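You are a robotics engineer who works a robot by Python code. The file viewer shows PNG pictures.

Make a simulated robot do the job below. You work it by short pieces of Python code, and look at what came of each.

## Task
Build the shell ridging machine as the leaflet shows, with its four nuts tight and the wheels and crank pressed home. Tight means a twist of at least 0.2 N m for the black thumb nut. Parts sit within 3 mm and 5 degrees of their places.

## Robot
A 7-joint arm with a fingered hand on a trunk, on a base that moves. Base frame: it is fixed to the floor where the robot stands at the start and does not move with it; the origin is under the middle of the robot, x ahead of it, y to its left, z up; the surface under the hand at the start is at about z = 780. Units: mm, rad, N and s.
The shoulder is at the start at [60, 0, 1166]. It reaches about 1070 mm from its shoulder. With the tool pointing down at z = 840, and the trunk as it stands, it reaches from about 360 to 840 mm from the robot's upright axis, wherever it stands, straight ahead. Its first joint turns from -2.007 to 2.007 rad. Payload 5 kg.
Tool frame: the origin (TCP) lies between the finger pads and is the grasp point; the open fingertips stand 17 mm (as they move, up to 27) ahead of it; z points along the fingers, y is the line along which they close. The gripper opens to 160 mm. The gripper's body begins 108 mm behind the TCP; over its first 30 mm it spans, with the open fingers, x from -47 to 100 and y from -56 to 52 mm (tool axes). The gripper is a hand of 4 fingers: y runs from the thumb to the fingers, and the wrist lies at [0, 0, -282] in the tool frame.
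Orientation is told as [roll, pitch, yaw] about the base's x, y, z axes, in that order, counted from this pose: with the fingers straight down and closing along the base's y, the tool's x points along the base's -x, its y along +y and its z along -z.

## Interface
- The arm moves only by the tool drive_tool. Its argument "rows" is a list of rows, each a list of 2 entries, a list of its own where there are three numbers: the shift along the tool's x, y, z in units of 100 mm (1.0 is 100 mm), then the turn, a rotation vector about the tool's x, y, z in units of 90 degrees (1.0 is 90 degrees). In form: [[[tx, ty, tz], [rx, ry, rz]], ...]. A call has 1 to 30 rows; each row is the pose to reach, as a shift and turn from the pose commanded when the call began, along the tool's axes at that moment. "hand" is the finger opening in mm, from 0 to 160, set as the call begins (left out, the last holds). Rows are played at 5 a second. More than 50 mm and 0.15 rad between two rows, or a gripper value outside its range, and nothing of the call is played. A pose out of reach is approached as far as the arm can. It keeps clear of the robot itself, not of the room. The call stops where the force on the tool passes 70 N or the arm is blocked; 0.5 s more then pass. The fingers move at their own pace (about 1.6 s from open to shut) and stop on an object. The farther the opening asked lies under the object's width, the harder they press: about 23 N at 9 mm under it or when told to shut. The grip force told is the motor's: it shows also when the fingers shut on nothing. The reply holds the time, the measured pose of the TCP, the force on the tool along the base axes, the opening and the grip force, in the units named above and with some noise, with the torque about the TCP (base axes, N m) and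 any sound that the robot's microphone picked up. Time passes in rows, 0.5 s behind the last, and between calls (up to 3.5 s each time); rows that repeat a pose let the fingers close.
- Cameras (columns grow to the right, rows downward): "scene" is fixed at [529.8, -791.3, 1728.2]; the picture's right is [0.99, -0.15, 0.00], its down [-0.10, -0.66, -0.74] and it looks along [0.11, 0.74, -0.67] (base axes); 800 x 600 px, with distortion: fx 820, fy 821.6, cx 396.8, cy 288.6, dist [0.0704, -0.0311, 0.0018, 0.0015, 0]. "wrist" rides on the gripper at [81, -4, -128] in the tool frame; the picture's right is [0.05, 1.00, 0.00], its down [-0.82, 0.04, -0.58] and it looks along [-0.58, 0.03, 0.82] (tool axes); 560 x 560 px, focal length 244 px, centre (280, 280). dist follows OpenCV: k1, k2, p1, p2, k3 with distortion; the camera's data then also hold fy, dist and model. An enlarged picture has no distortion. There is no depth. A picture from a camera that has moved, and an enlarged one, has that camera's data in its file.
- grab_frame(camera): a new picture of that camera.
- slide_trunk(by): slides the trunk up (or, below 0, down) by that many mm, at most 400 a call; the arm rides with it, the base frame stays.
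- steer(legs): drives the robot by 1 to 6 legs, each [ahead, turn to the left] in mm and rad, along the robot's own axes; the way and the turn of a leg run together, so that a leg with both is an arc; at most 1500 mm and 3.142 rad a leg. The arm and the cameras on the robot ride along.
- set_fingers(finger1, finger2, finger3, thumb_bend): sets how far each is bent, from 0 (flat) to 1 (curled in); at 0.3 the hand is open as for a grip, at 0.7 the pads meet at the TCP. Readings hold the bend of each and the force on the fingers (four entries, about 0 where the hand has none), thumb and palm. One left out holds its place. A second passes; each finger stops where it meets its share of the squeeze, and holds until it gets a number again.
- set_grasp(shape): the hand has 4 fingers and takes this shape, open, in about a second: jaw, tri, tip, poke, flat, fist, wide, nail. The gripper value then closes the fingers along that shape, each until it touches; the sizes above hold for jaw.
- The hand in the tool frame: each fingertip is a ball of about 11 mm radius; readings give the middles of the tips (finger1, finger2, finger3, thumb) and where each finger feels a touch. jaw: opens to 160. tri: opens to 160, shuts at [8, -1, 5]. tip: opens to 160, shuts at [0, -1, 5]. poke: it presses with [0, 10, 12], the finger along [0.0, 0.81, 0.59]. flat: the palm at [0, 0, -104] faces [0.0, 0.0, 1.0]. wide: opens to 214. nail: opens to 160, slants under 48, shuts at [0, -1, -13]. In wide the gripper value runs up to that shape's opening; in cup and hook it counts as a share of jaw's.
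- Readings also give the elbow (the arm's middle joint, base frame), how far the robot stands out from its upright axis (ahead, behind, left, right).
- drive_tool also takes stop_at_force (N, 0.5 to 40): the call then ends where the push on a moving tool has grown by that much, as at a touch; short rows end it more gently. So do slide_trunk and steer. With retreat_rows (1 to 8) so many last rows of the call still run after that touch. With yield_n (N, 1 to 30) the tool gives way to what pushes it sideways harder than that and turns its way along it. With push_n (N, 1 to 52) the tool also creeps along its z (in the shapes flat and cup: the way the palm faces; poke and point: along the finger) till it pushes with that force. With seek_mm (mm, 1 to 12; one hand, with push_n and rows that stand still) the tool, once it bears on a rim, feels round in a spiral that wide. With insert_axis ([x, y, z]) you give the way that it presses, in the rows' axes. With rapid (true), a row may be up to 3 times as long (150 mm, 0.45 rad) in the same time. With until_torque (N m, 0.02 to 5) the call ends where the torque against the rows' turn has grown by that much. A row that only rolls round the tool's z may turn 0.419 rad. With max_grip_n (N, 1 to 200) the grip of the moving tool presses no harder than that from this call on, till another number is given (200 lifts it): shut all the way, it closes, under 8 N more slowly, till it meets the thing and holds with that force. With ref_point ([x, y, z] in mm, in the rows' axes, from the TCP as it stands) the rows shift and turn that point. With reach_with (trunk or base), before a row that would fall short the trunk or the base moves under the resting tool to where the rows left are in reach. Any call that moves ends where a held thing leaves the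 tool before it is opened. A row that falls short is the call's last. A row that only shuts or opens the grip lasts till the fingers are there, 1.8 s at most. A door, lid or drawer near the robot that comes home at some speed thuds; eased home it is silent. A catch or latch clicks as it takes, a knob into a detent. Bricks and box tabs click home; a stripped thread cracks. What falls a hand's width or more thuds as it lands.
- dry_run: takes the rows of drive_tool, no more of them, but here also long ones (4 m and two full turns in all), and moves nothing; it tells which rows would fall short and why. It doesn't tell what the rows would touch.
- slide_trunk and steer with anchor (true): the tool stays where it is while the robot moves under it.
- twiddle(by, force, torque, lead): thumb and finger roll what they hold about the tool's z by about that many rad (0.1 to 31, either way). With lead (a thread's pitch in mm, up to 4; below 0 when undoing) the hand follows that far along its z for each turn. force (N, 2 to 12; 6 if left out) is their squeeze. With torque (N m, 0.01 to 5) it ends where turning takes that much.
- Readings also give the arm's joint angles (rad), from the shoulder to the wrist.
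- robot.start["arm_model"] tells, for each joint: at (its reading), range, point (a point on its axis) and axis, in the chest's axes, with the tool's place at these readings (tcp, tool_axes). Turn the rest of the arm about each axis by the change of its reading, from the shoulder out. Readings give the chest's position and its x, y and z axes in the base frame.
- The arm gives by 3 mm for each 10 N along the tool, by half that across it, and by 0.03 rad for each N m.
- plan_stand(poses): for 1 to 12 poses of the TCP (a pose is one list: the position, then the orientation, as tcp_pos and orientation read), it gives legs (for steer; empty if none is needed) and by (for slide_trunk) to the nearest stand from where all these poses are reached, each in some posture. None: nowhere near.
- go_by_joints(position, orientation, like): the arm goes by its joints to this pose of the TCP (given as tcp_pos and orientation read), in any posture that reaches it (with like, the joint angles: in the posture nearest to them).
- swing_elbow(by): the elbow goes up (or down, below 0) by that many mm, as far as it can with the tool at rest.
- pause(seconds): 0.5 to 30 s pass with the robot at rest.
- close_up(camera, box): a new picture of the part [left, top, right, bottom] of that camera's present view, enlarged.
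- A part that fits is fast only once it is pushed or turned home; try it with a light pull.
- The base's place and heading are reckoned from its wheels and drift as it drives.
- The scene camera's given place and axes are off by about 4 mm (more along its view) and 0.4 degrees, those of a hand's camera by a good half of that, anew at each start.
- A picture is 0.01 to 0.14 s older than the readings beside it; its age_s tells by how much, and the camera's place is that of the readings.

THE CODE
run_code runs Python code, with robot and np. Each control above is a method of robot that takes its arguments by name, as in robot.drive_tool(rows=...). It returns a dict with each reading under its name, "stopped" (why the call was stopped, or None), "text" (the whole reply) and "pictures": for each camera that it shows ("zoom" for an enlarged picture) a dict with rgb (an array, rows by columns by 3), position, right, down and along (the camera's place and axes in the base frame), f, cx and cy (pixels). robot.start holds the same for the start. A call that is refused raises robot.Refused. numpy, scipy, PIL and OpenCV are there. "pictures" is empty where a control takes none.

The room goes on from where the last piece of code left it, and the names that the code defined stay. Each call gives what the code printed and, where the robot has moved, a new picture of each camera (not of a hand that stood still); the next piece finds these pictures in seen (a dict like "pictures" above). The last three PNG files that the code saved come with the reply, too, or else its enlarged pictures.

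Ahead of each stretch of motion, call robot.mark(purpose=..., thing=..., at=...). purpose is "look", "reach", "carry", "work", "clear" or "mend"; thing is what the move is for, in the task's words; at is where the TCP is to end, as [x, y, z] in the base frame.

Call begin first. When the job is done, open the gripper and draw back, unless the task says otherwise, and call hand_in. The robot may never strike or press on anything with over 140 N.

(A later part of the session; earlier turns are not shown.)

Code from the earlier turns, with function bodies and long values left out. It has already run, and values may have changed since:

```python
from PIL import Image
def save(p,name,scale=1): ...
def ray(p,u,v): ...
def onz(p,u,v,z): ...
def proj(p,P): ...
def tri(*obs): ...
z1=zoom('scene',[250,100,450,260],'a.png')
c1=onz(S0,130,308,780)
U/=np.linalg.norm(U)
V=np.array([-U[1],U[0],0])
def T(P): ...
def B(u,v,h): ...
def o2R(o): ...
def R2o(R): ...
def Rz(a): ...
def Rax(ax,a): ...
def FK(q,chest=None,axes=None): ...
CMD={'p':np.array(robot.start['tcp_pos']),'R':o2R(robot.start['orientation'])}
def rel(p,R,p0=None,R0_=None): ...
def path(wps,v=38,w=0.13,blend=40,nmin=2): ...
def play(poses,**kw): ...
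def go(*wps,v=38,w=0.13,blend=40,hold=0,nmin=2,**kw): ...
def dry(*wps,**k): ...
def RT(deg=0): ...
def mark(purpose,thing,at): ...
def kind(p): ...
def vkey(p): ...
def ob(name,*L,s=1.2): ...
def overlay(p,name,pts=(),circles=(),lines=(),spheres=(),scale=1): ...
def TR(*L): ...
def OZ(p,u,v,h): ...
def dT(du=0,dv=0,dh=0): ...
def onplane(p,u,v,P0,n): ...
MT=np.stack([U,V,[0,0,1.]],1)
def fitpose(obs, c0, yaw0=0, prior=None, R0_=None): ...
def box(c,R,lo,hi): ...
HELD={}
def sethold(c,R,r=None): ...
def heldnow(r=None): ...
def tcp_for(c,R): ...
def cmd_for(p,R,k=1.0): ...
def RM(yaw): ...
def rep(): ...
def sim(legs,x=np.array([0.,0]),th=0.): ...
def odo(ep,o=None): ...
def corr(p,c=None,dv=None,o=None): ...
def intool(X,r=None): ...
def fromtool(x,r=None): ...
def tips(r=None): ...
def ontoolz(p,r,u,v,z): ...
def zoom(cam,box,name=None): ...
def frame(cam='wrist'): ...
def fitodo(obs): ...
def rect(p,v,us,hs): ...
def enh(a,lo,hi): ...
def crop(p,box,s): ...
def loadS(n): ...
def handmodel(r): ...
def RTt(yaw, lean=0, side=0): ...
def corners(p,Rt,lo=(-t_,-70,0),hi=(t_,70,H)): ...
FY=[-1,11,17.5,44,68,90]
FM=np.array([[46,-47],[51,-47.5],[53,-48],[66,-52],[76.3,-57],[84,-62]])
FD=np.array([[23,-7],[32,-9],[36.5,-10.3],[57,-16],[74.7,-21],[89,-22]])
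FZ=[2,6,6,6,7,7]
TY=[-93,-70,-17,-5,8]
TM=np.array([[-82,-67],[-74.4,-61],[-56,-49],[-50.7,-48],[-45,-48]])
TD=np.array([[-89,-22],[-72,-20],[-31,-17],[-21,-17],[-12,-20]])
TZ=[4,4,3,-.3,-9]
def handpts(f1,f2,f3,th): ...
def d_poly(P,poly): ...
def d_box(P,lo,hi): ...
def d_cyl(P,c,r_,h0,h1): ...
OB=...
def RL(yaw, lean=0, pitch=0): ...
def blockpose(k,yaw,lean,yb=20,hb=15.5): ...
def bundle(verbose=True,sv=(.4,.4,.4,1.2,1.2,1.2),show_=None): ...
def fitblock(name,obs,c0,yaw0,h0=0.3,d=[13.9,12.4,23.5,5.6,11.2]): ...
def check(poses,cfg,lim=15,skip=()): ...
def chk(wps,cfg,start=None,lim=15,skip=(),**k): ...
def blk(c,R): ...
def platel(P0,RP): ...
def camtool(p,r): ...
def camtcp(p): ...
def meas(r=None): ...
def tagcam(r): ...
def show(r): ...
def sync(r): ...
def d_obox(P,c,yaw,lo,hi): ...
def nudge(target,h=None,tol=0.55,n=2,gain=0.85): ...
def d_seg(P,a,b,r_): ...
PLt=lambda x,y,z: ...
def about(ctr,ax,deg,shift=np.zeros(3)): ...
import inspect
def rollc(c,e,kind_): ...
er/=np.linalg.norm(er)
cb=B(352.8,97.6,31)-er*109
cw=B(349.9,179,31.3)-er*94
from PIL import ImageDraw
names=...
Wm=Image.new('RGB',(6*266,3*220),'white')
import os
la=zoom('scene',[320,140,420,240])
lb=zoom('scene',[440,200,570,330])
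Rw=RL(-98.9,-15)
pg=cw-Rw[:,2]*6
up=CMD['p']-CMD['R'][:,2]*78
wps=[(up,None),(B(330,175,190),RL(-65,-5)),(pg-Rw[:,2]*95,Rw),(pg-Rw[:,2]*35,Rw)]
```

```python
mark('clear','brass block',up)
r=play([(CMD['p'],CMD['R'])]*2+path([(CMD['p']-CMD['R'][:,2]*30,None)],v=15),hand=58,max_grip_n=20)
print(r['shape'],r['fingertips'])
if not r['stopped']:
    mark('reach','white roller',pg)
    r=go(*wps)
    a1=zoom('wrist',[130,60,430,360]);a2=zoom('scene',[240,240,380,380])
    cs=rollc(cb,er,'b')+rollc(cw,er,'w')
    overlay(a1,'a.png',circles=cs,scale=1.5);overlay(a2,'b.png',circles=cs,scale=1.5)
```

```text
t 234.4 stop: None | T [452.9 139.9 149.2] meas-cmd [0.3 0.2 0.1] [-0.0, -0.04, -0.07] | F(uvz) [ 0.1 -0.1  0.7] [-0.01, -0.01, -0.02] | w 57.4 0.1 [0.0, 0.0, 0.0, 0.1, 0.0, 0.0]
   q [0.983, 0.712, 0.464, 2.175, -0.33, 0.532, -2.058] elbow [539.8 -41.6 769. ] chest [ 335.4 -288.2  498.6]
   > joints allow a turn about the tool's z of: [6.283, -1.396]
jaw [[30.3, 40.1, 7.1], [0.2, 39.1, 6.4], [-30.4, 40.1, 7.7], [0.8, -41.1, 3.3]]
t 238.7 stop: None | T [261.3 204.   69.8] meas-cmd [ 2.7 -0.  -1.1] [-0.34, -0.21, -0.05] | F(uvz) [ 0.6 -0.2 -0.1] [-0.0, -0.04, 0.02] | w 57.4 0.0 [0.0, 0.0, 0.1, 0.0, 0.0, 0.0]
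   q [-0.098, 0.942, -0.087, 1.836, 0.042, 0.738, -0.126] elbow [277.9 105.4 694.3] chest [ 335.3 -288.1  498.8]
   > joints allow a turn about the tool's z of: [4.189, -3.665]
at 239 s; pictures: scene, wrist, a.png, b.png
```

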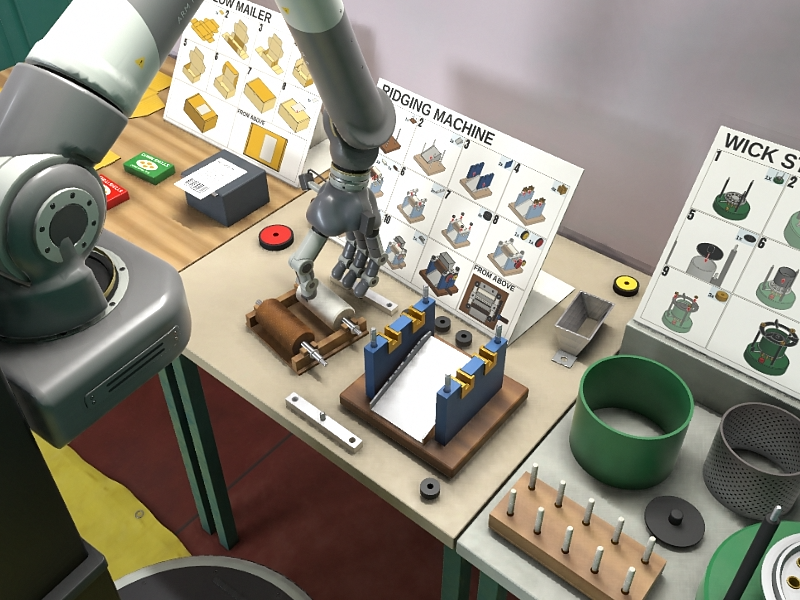

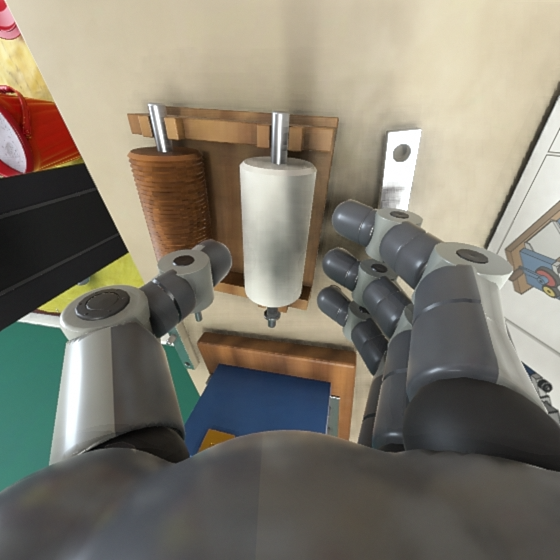

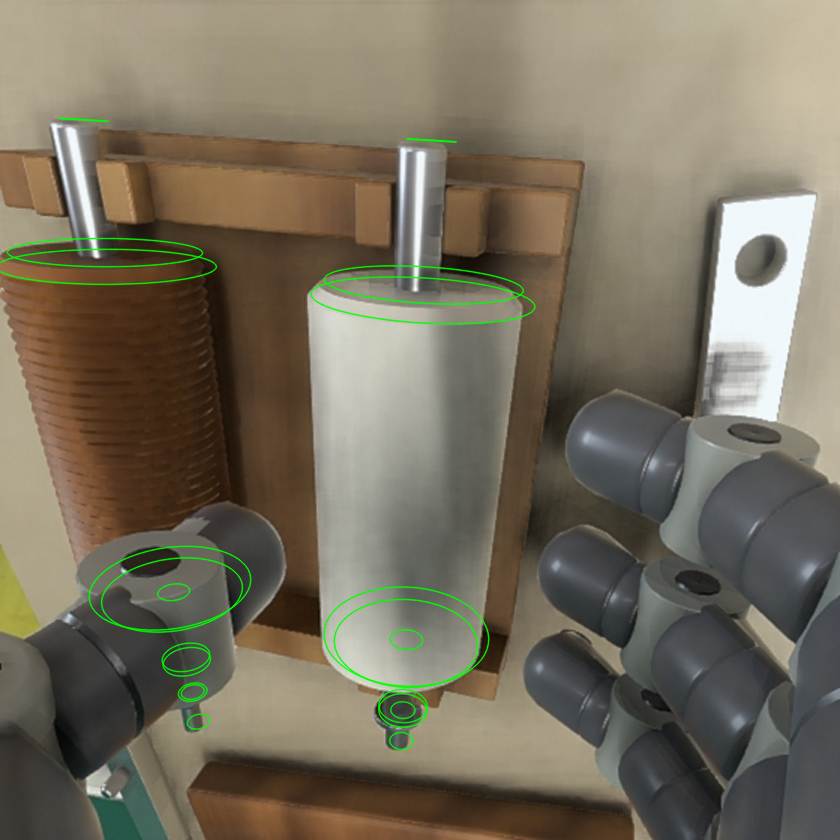

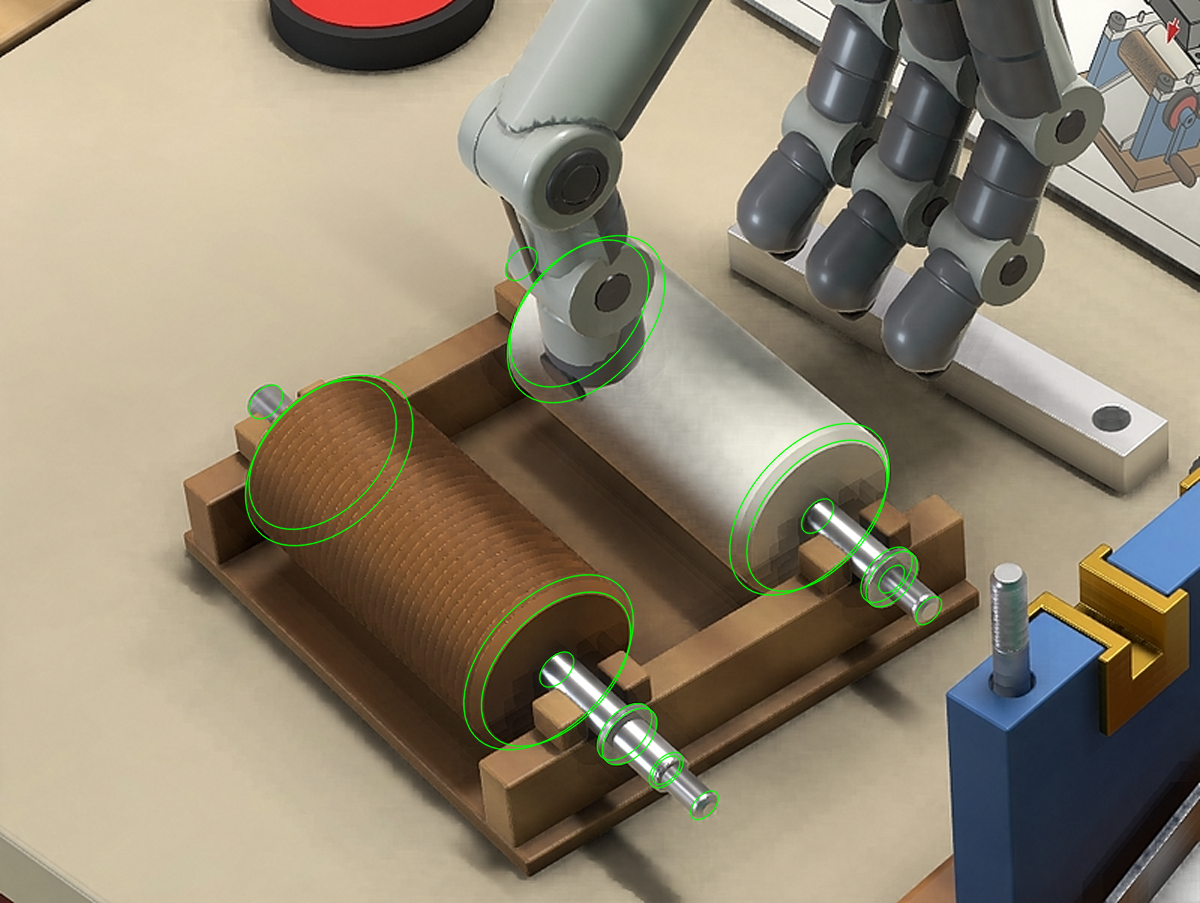

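```python
k=1.5
obs=[((-76,0,0),a1,421/k,143/k),((-50,0,0),a1,418/k,290/k),((78.5,0,0),a1,400/k,711/k),((94,0,0),a1,399/k,742/k)]
c_,R_=fitpose(obs,cw,-8.9,prior=[3,3,.5,.001,.003,.02])
pm,Rm=meas();pc,Rc=camtcp(a1);print('cam tcp',T(pc),'meas',T(pm),'cmd',T(CMD['p']))
ct=Rc.T@(c_-pc);print('roller in tool',ct,np.round(Rc.T@R_[:,0],3).tolist())
```

```text
fit [257.9 192.3  31.6] rot about U,V,Z deg [0.0, 0.0, 0.39] res [1.8 2.3 0.9 0.4]
cam tcp [261.3 204.   69.8] meas [261.3 204.   69.8] cmd [258.7 204.   70.9]
roller in tool [ 1.8 -1.6 40. ] [-1.0, 0.009, 0.002]
at 239 s; pictures: none, as the robot has not moved
```

```python
pg=CMD['p']+CMD['R']@np.array([1.5,-1.5,34.3]);Rw=CMD['R']@Rax([0,0,1],-0.008)
r=go((CMD['p']+CMD['R']@np.array([1.5,-1.5,8]),Rw),(pg,Rw),v=12,blend=5)
if not r['stopped'] and np.linalg.norm(r['force'])<4:
    r=play([(pg,Rw)]*4,hand=38,max_grip_n=20);print(r['fingertips'],r['touch'])
    a1=zoom('wrist',[130,60,430,360],'a.png');a2=zoom('scene',[240,240,380,380],'b.png')
```

```text
t 239.9 stop: None | T [255.3 194.4  40.3] meas-cmd [-0.3  0.3  2.1] [-0.26, -0.28, 0.09] | F(uvz) [ 0.4  0.3 -0.3] [-0.01, -0.0, -0.01] | w 57.4 0.1 [0.1, 0.0, 0.0, 0.0, 0.0, 0.0]
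   q [-0.101, 1.004, -0.072, 1.834, 0.066, 0.668, -0.112] elbow [272.3 116.  672.8] chest [ 335.2 -288.   498.7]
   > joints allow a turn about the tool's z of: [4.189, -3.665]
t 241.8 stop: None | T [255.2 193.7  38.6] meas-cmd [-0.4 -0.3  0.4] [-0.28, -0.22, 0.06] | F(uvz) [ 0.6  2.5 -0.4] [0.0, 0.05, -0.05] | w 43.0 12.8 [5.3, 4.2, 4.2, 0.0, 11.9, 0.0]
   q [-0.099, 1.002, -0.07, 1.834, 0.068, 0.665, -0.112] elbow [274.6 112.4 671.7] chest [ 335.2 -287.9  498.7]
   > mean force: [1.22, 0.85, -0.06]
   > touch: [[30.4, 24.3, 6.8], [0.6, 23.6, 7.2], [-29.8, 24.2, 7.3], [0.1, -23.4, 6.2]]
   > joints allow a turn about the tool's z of: [4.189, -3.665]
[[30.2, 31.9, 6.8], [-0.1, 31.7, 6.3], [-29.4, 31.6, 6.4], [-0.2, -34.5, 3.7]] [[30.4, 24.3, 6.8], [0.6, 23.6, 7.2], [-29.8, 24.2, 7.3], [0.1, -23.4, 6.2]]
at 242 s; pictures: scene, wrist, a.png, b.png
```

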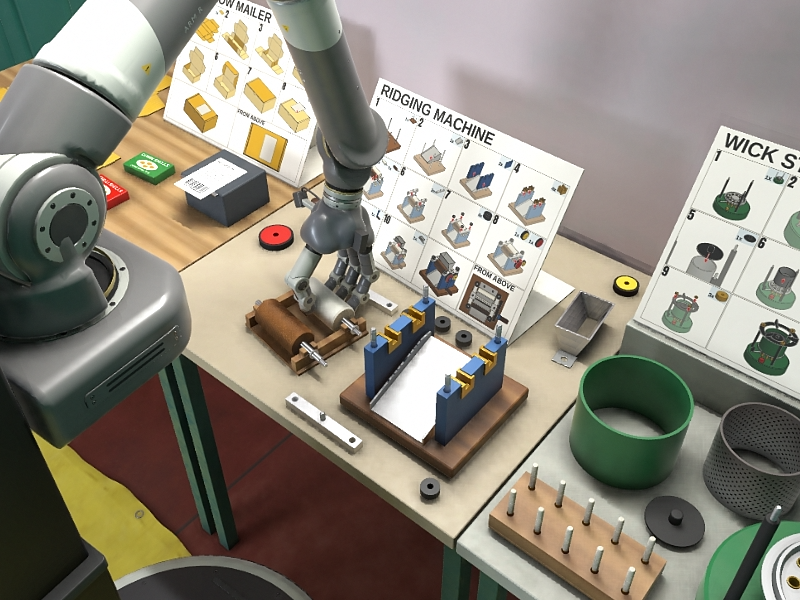

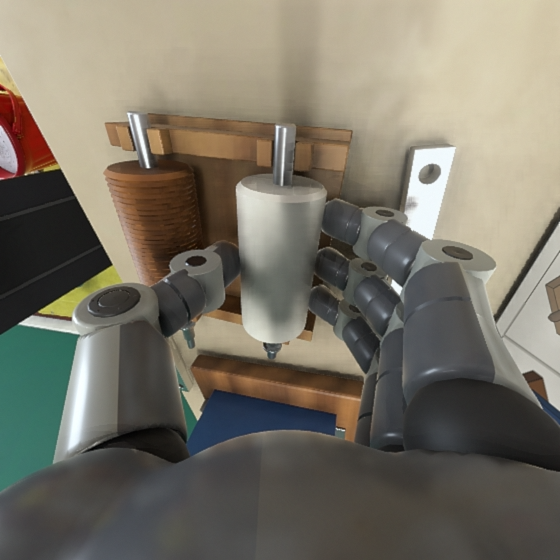

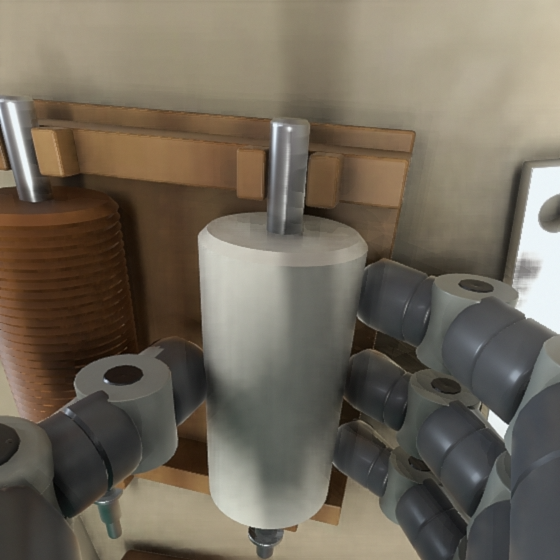

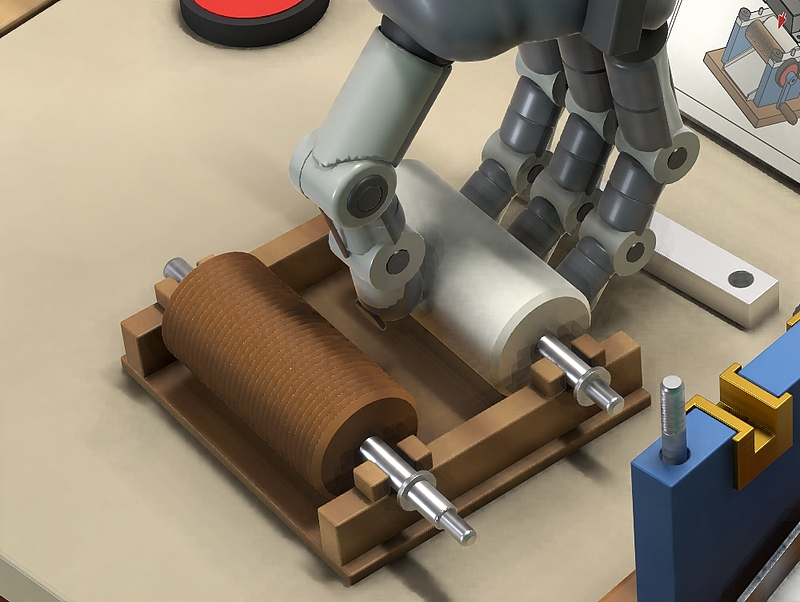

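```python
obs=[((-76,0,0),a1,289.5,120),((-50,0,0),a1,286,233),((78.5,0,0),a1,267,536),((94,0,0),a1,265,554)]
c_,R_=fitpose(obs,cw,-8.9,prior=[3,3,.5,.001,.003,.02]);sethold(c_,R_,a1);print(HELD['c'],HELD['R'].round(3).tolist())
SB=B(506.65,194.25,116.5);SF=B(507.4,139.3,116.5)
ex=HELD['R'][:,0]
Rp=Rz(np.radians(0.4-np.degrees(np.arctan2((CMD['R']@ex)@V,(CMD['R']@ex)@U))))@CMD['R']
ph=SB+[0,0,37]-Rp@HELD['c']
wps=[(dT(0,0,30),None),(dT(60,0,170),None),(ph+[0,0,48]-U*20,Rp),(ph,Rp)]
m=chk(wps,(32,32,32,-34.5),skip=('white','brown','cradle','table'))
P=path(wps,v=5);
def rchk(P,hl=94):
    best={}
    S=np.array([(t,24) for t in np.linspace(-50,50,11)]+[(t,5) for t in (-76,-65,-57,57,65,75,85,hl)]+[(78.5,8)])
    for p,R in P:
        pts=(p+R@HELD['c']+S[:,:1]*(R@HELD['R'][:,0])-c1)@MT
        for n in OB:
            if n.startswith(('rod','plate','leaf')):
                d=(OB[n](pts)-S[:,1]).min()
                if d<best.get(n,15): best[n]=round(d,1)
    print('roller',best)
rchk(P[:-12])
if m>8:
    mark('carry','white roller',SB-Rp@HELD['c'])
    r=play(path([wps[0]],v=12)[:-1]+(lambda:[CMD.update(_p=CMD['p']),CMD.update(p=wps[0][0]),path(wps[1:]),CMD.update(p=CMD.pop('_p'))][2])()[0:],hand=35)
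    a1=zoom('wrist',[180,60,380,260]);a2=zoom('scene',[360,270,530,400]);save(a1,'a.png',1.5);save(a2,'b.png',1.6)
```

```text
fit [257.7 191.7  32.3] rot about U,V,Z deg [-0.0, -0.04, 0.41] res [2.1 2.4 3.4 0.9]
[-2.8  0.1  6.6] [[-1.0, -0.002, -0.002], [-0.001, 0.965, -0.263], [0.002, -0.263, -0.965]]
clear: {'rodBL': (10.4, 'f1', [496.0, 196.0, 178.0])}
roller {}
t 245.5 stop: None | T [501.9 195.1 160.9] meas-cmd [-2.  -0.7  1. ] [-0.21, -0.13, 0.08] | F(uvz) [-0.5  0.3 -2.4] [0.01, 0.02, 0.02] | w 41.7 16.9 [5.9, 4.7, 4.7, 0.0, 14.6, 0.0]
   q [0.274, 0.775, -0.18, 1.84, -0.192, 0.915, -0.632] elbow [402.2  61.8 747.8] chest [ 335.4 -287.8  498.8]
   > touch: [[29.8, 22.8, 8.4], [-0.4, 22.7, 7.6], [-30.3, 23.1, 7.7], [-0.3, -23.7, 5.8]]
   > joints allow a turn about the tool's z of: [5.061, -2.967]
at 246 s; pictures: scene, wrist, a.png, b.png
```

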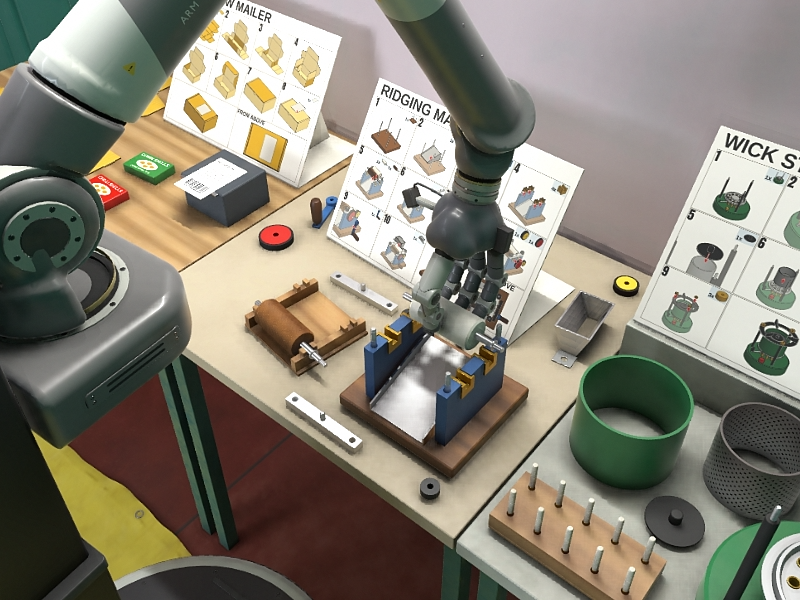

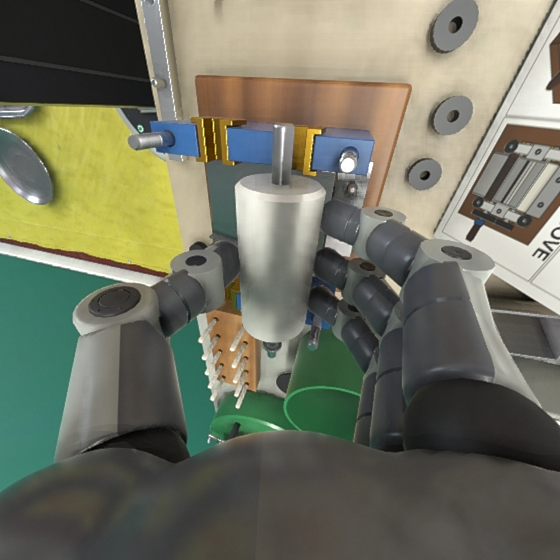

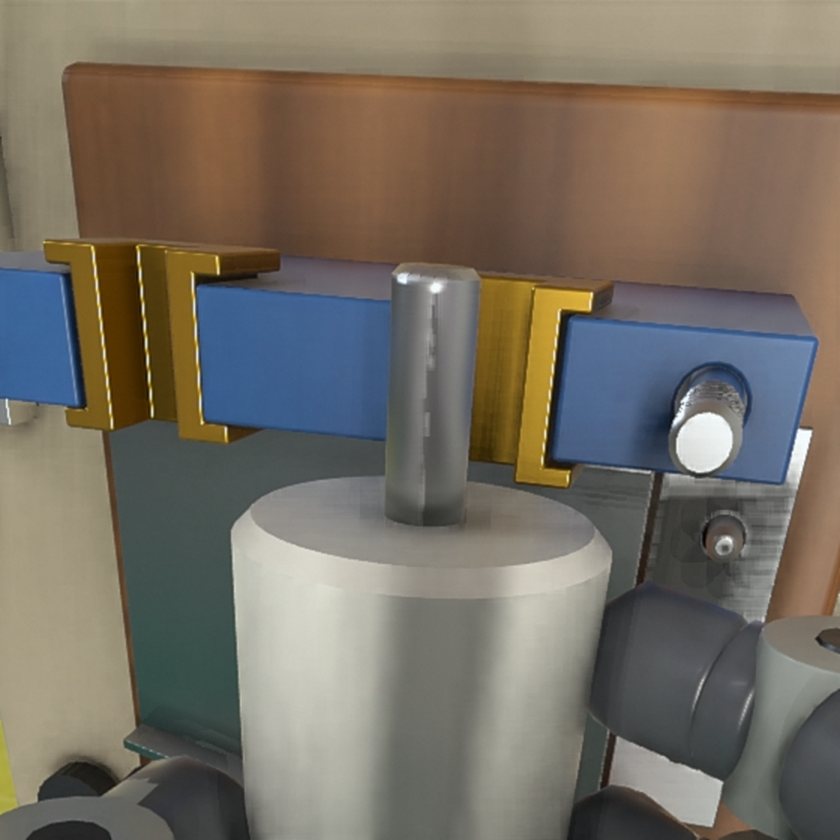

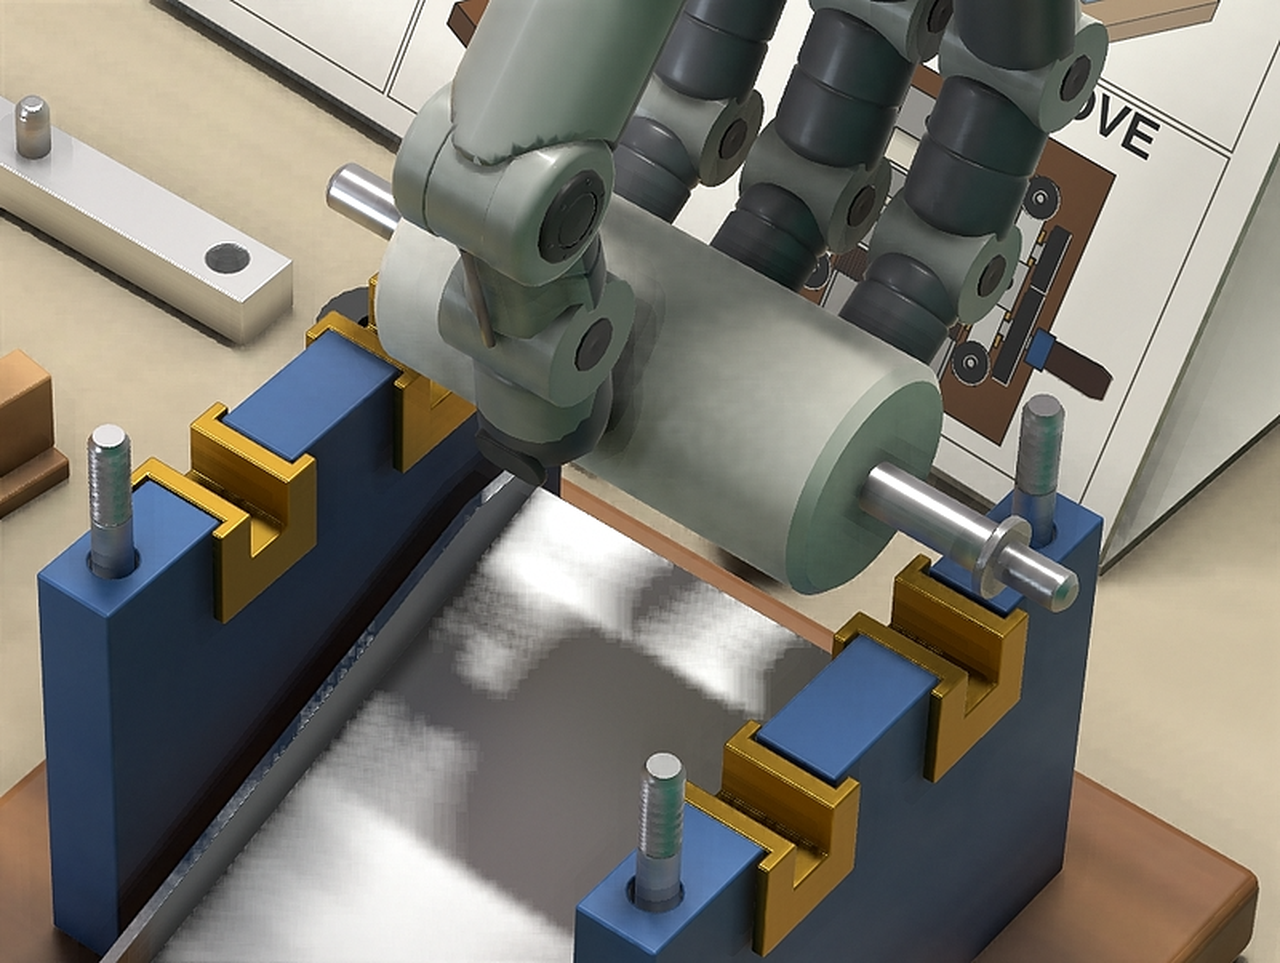

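```python
BLK={'LF':(443.2,138.8),'LB':(442.6,193.8),'RF':(571.6,139.8),'RB':(570.7,194.7)}
ROD={'FL':(443.5,107.8),'BL':(442.3,224.1),'FR':(571.7,108.7),'BR':(571.0,224.5)}
def machl():
    L=[];Rm_=RM(0.45)
    for n,(u,v) in BLK.items():
        c=B(u,v,124.3)
        for s in (-1,1): L.append([c+Rm_@np.array(q) for q in [(-12.4,s*5.6,0),(12.4,s*5.6,0),(12.4,s*13.9,0),(-12.4,s*13.9,0),(-12.4,s*5.6,0)]])
        for x in (-12.4,12.4): L.append([c+Rm_@np.array(q) for q in [(x,-5.6,0),(x,-5.6,-12.8),(x,5.6,-12.8),(x,5.6,0)]])
    return L
def rodc(): return [(B(u,v,157),[0,0,1],3.3) for u,v in ROD.values()]
def rollc(c,e,kind_):
    L=[(-76,5),(-50,22),(-48,24),(48,24),(50,22),(50,5),(77.5,8),(79.5,8)]+([(94,5),(94,4),(109,3.2)] if kind_=='b' else [(79.5,4),(94,3.2)])
    return [(c+e*t,e,r) for t,r in L]
c_,R_=heldnow(a1);print(T(c_))
overlay(a1,'a.png',circles=rollc(c_,R_[:,0],'w')+rodc(),lines=machl(),scale=2);overlay(a2,'b.png',circles=rollc(c_,R_[:,0],'w')+rodc(),lines=machl(),scale=1.8)
```

```text
[504.7 193.5 154.5]
at 246 s; pictures: a.png, b.png
```

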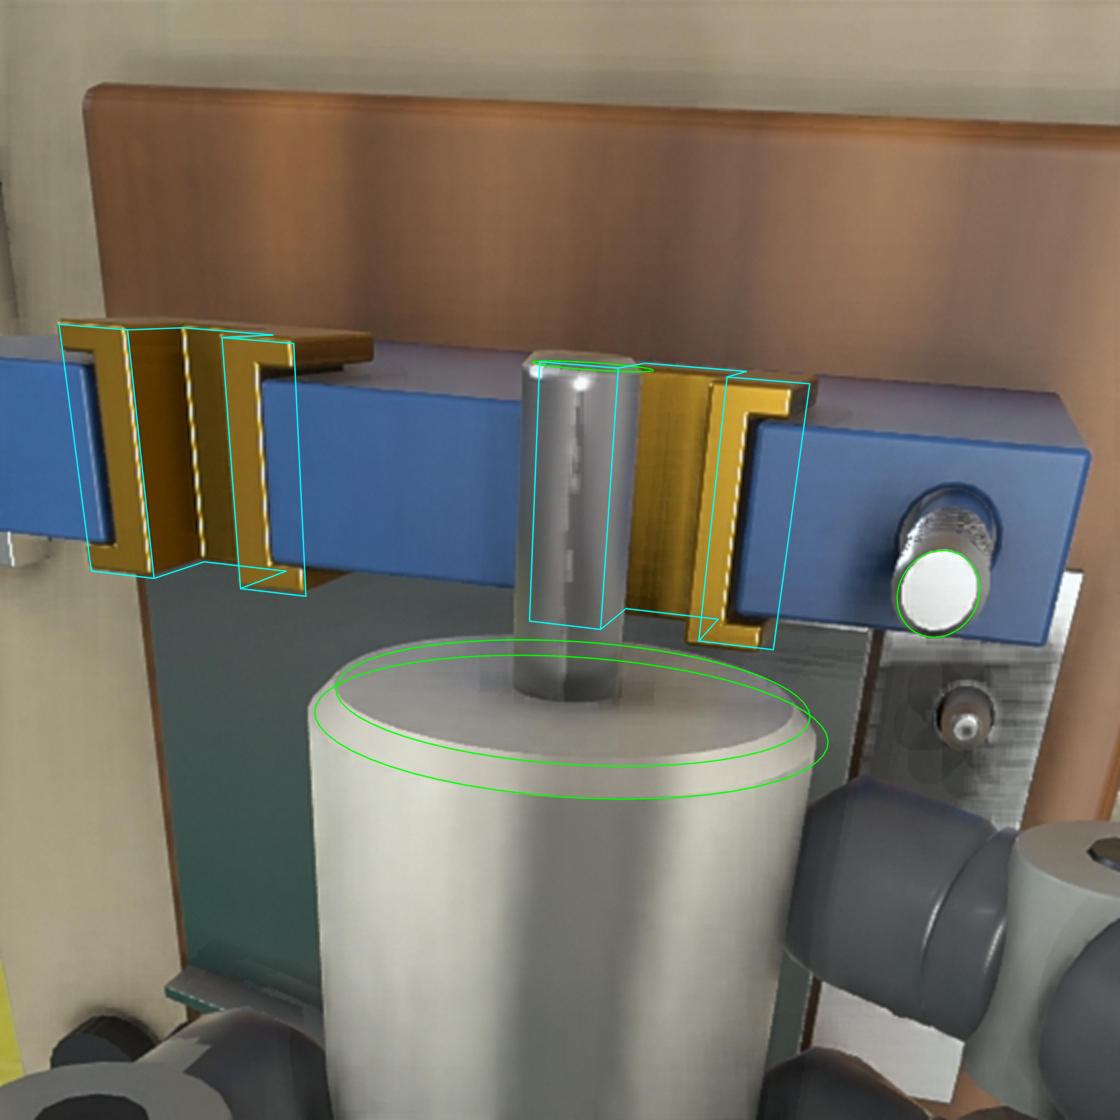

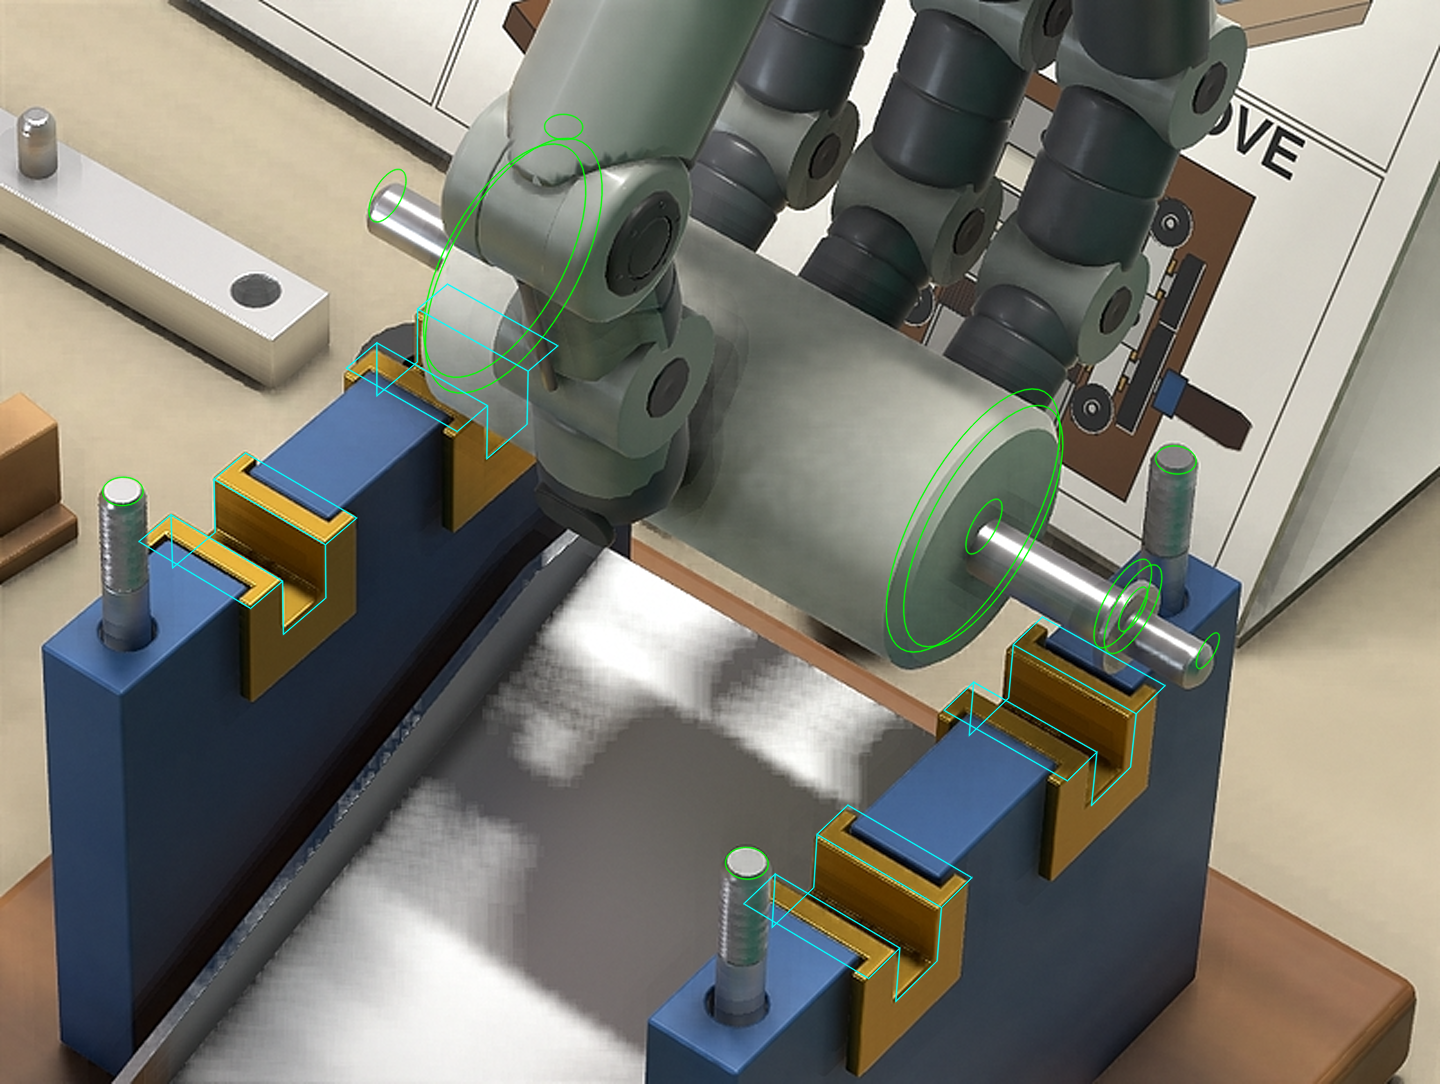

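```python
obs=[((-76,0,0),a1,579/2,358/2),((-50,0,0),a1,568/2,692/2),((-76,0,0),a2,386/1.8,208/1.8),((50,0,0),a2,983/1.8,546/1.8),((79.5,0,0),a2,1132/1.8,630/1.8),((94,0,0),a2,1201/1.8,668/1.8)]
c_,R_=fitpose(obs,c_,0.4,prior=[5,5,5,.001,.01,.02])
print(T(c_-64*R_[:,0]),T(c_+64*R_[:,0]))
print('LB edges',OZ(a1,713/2,380/2,124.3),OZ(a1,688/2,640/2,124.3),OZ(a1,791/2,387/2,124.3),OZ(a1,760/2,645/2,124.3))
print('LF',OZ(a1,127/2,329/2,124.3),OZ(a1,151/2,576/2,124.3),OZ(a1,222/2,337/2,124.3),OZ(a1,240/2,586/2,124.3))
overlay(a1,'a.png',circles=rollc(c_,R_[:,0],'w')+rodc(),scale=2)
a3=zoom('scene',[465,325,515,380]);overlay(a3,'b.png',circles=rollc(c_,R_[:,0],'w')+rodc(),lines=machl(),scale=1.5)
```

```text
fit [505.  192.6 151.5] rot about U,V,Z deg [-0.0, 0.93, 0.47] res [4.6 1.5 1.8 1.3 1.2 2.7]
[441.  191.7 152.6] [568.9 193.6 150.5]
LB edges [430.6 198.  124.3] [455.1 198.4 124.3] [430.6 205.9 124.3] [454.7 206.4 124.3]
LF [430.9 133.2 124.3] [455.5 133.  124.3] [430.8 144.4 124.3] [455.4 144.6 124.3]
at 246 s; pictures: a.png, b.png
```

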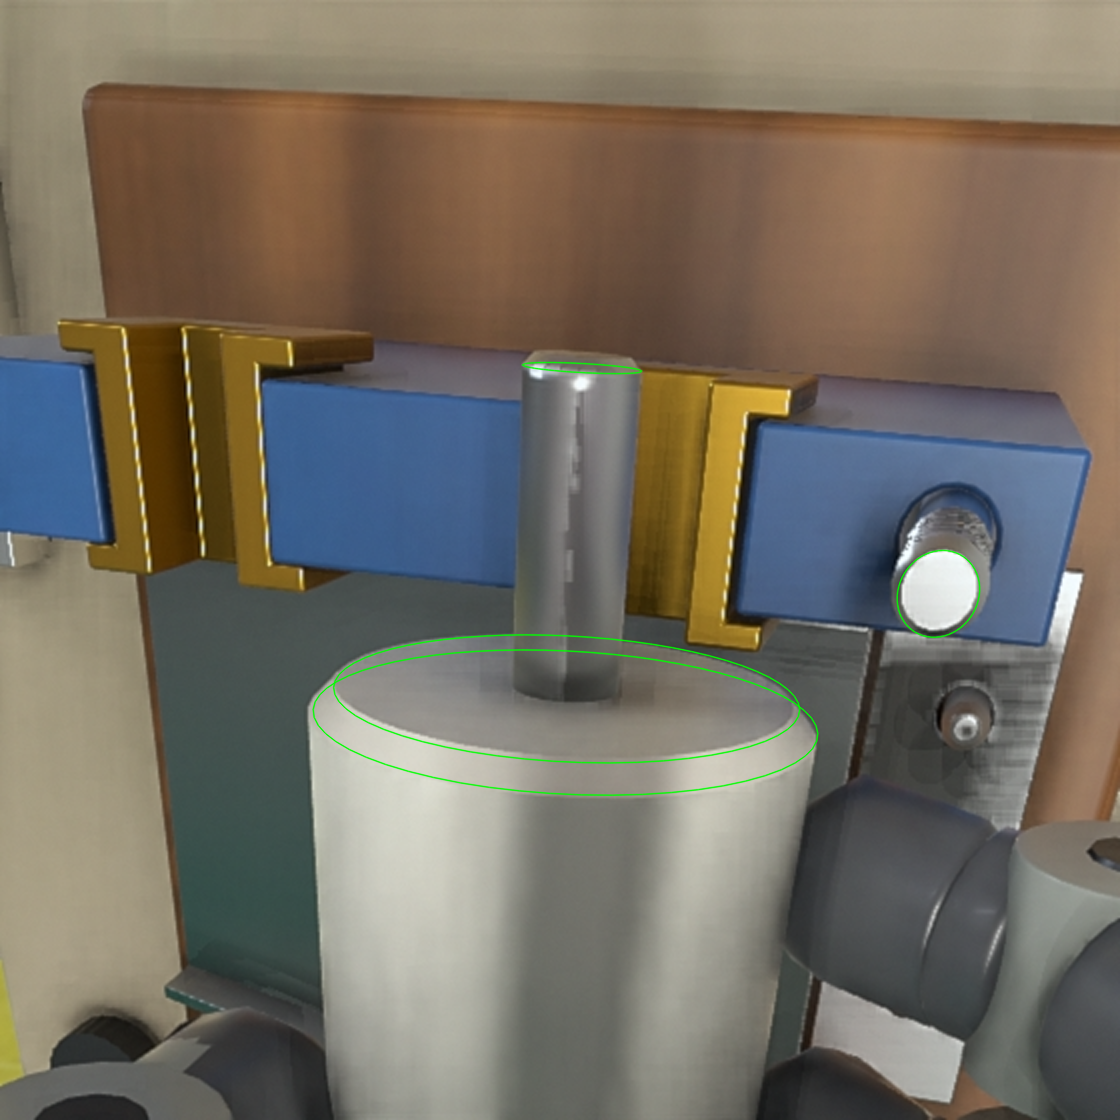

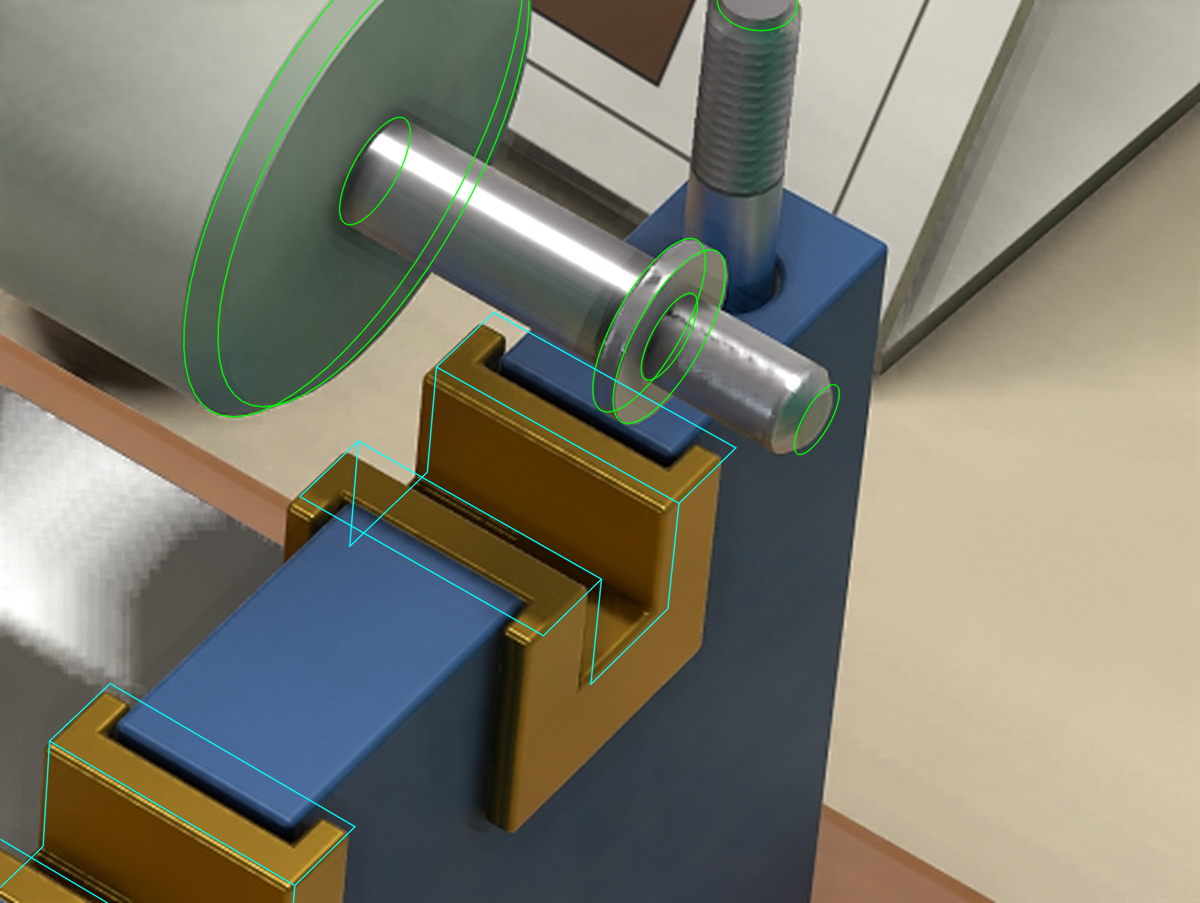

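```python
sethold(c_,R_,a1)
tg=B(506.6,192.9,T(c_)[2])
Q=Rax([0,0,1],np.radians(-0.55))@Rax(V,np.radians(-0.8))
p1=tg+Q@(CMD['p']-c_);R1=Q@CMD['R']
r=go((p1-[0,0,2],R1),(p1-[0,0,37.5],R1),v=5,blend=1,stop_at_force=5)
print(r['text'][:200]);rep()
a1=zoom('wrist',[180,60,380,260]);a3=zoom('scene',[400,290,520,400]);save(a1,'a.png',1.5);save(a3,'b.png',1.5)
```

```text
t 248.2 stop: stopped in row 10: the force on the tool changed by as much as was asked; the commanded pose now lies on the row's line, as far along as the tool got | T [504.8 195.7 125.3] meas-cmd [0. 0. 0.] [0.0, 0.0, 0.0] | F(uvz) [-0.3 -0.8 -1.9] [0.03, 0.03, 0.04] | w 41.7 17.1 [6.2, 4.4, 4.7, 0.0, 15.2, 0.0]
   q [0.276, 0.852, -0.176, 1.815, -0.169, 0.852, -0.599] elbow [400.9  81.8 724.5] chest [ 335.4 -288.1  498.7]
   > touch: [[30.5, 23.6, 6.9], [0.5, 23.4, 8.2], [-30.1, 22.6, 8.7], [0.5, -24.7, 6.0]]
   > joints allow a turn about the tool's z of: [4.887, -2.967]
time_s: 248.2
tcp_pos: [730.4, 14.3, 906.5]
orientation: [-0.265, -0.012, -0.86]
force: [-0.8, -0.3, -1.9]
ft_torque: [0.04, 0.0, 0.04]
gripper_width: 41.7
gripper_force: 17.1
shape: jaw
bend: [0.6, 0
held [508.  193.2 116. ] [0.02, 0.21, 0.54]
at 248 s; pictures: scene, wrist, a.png, b.png
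```

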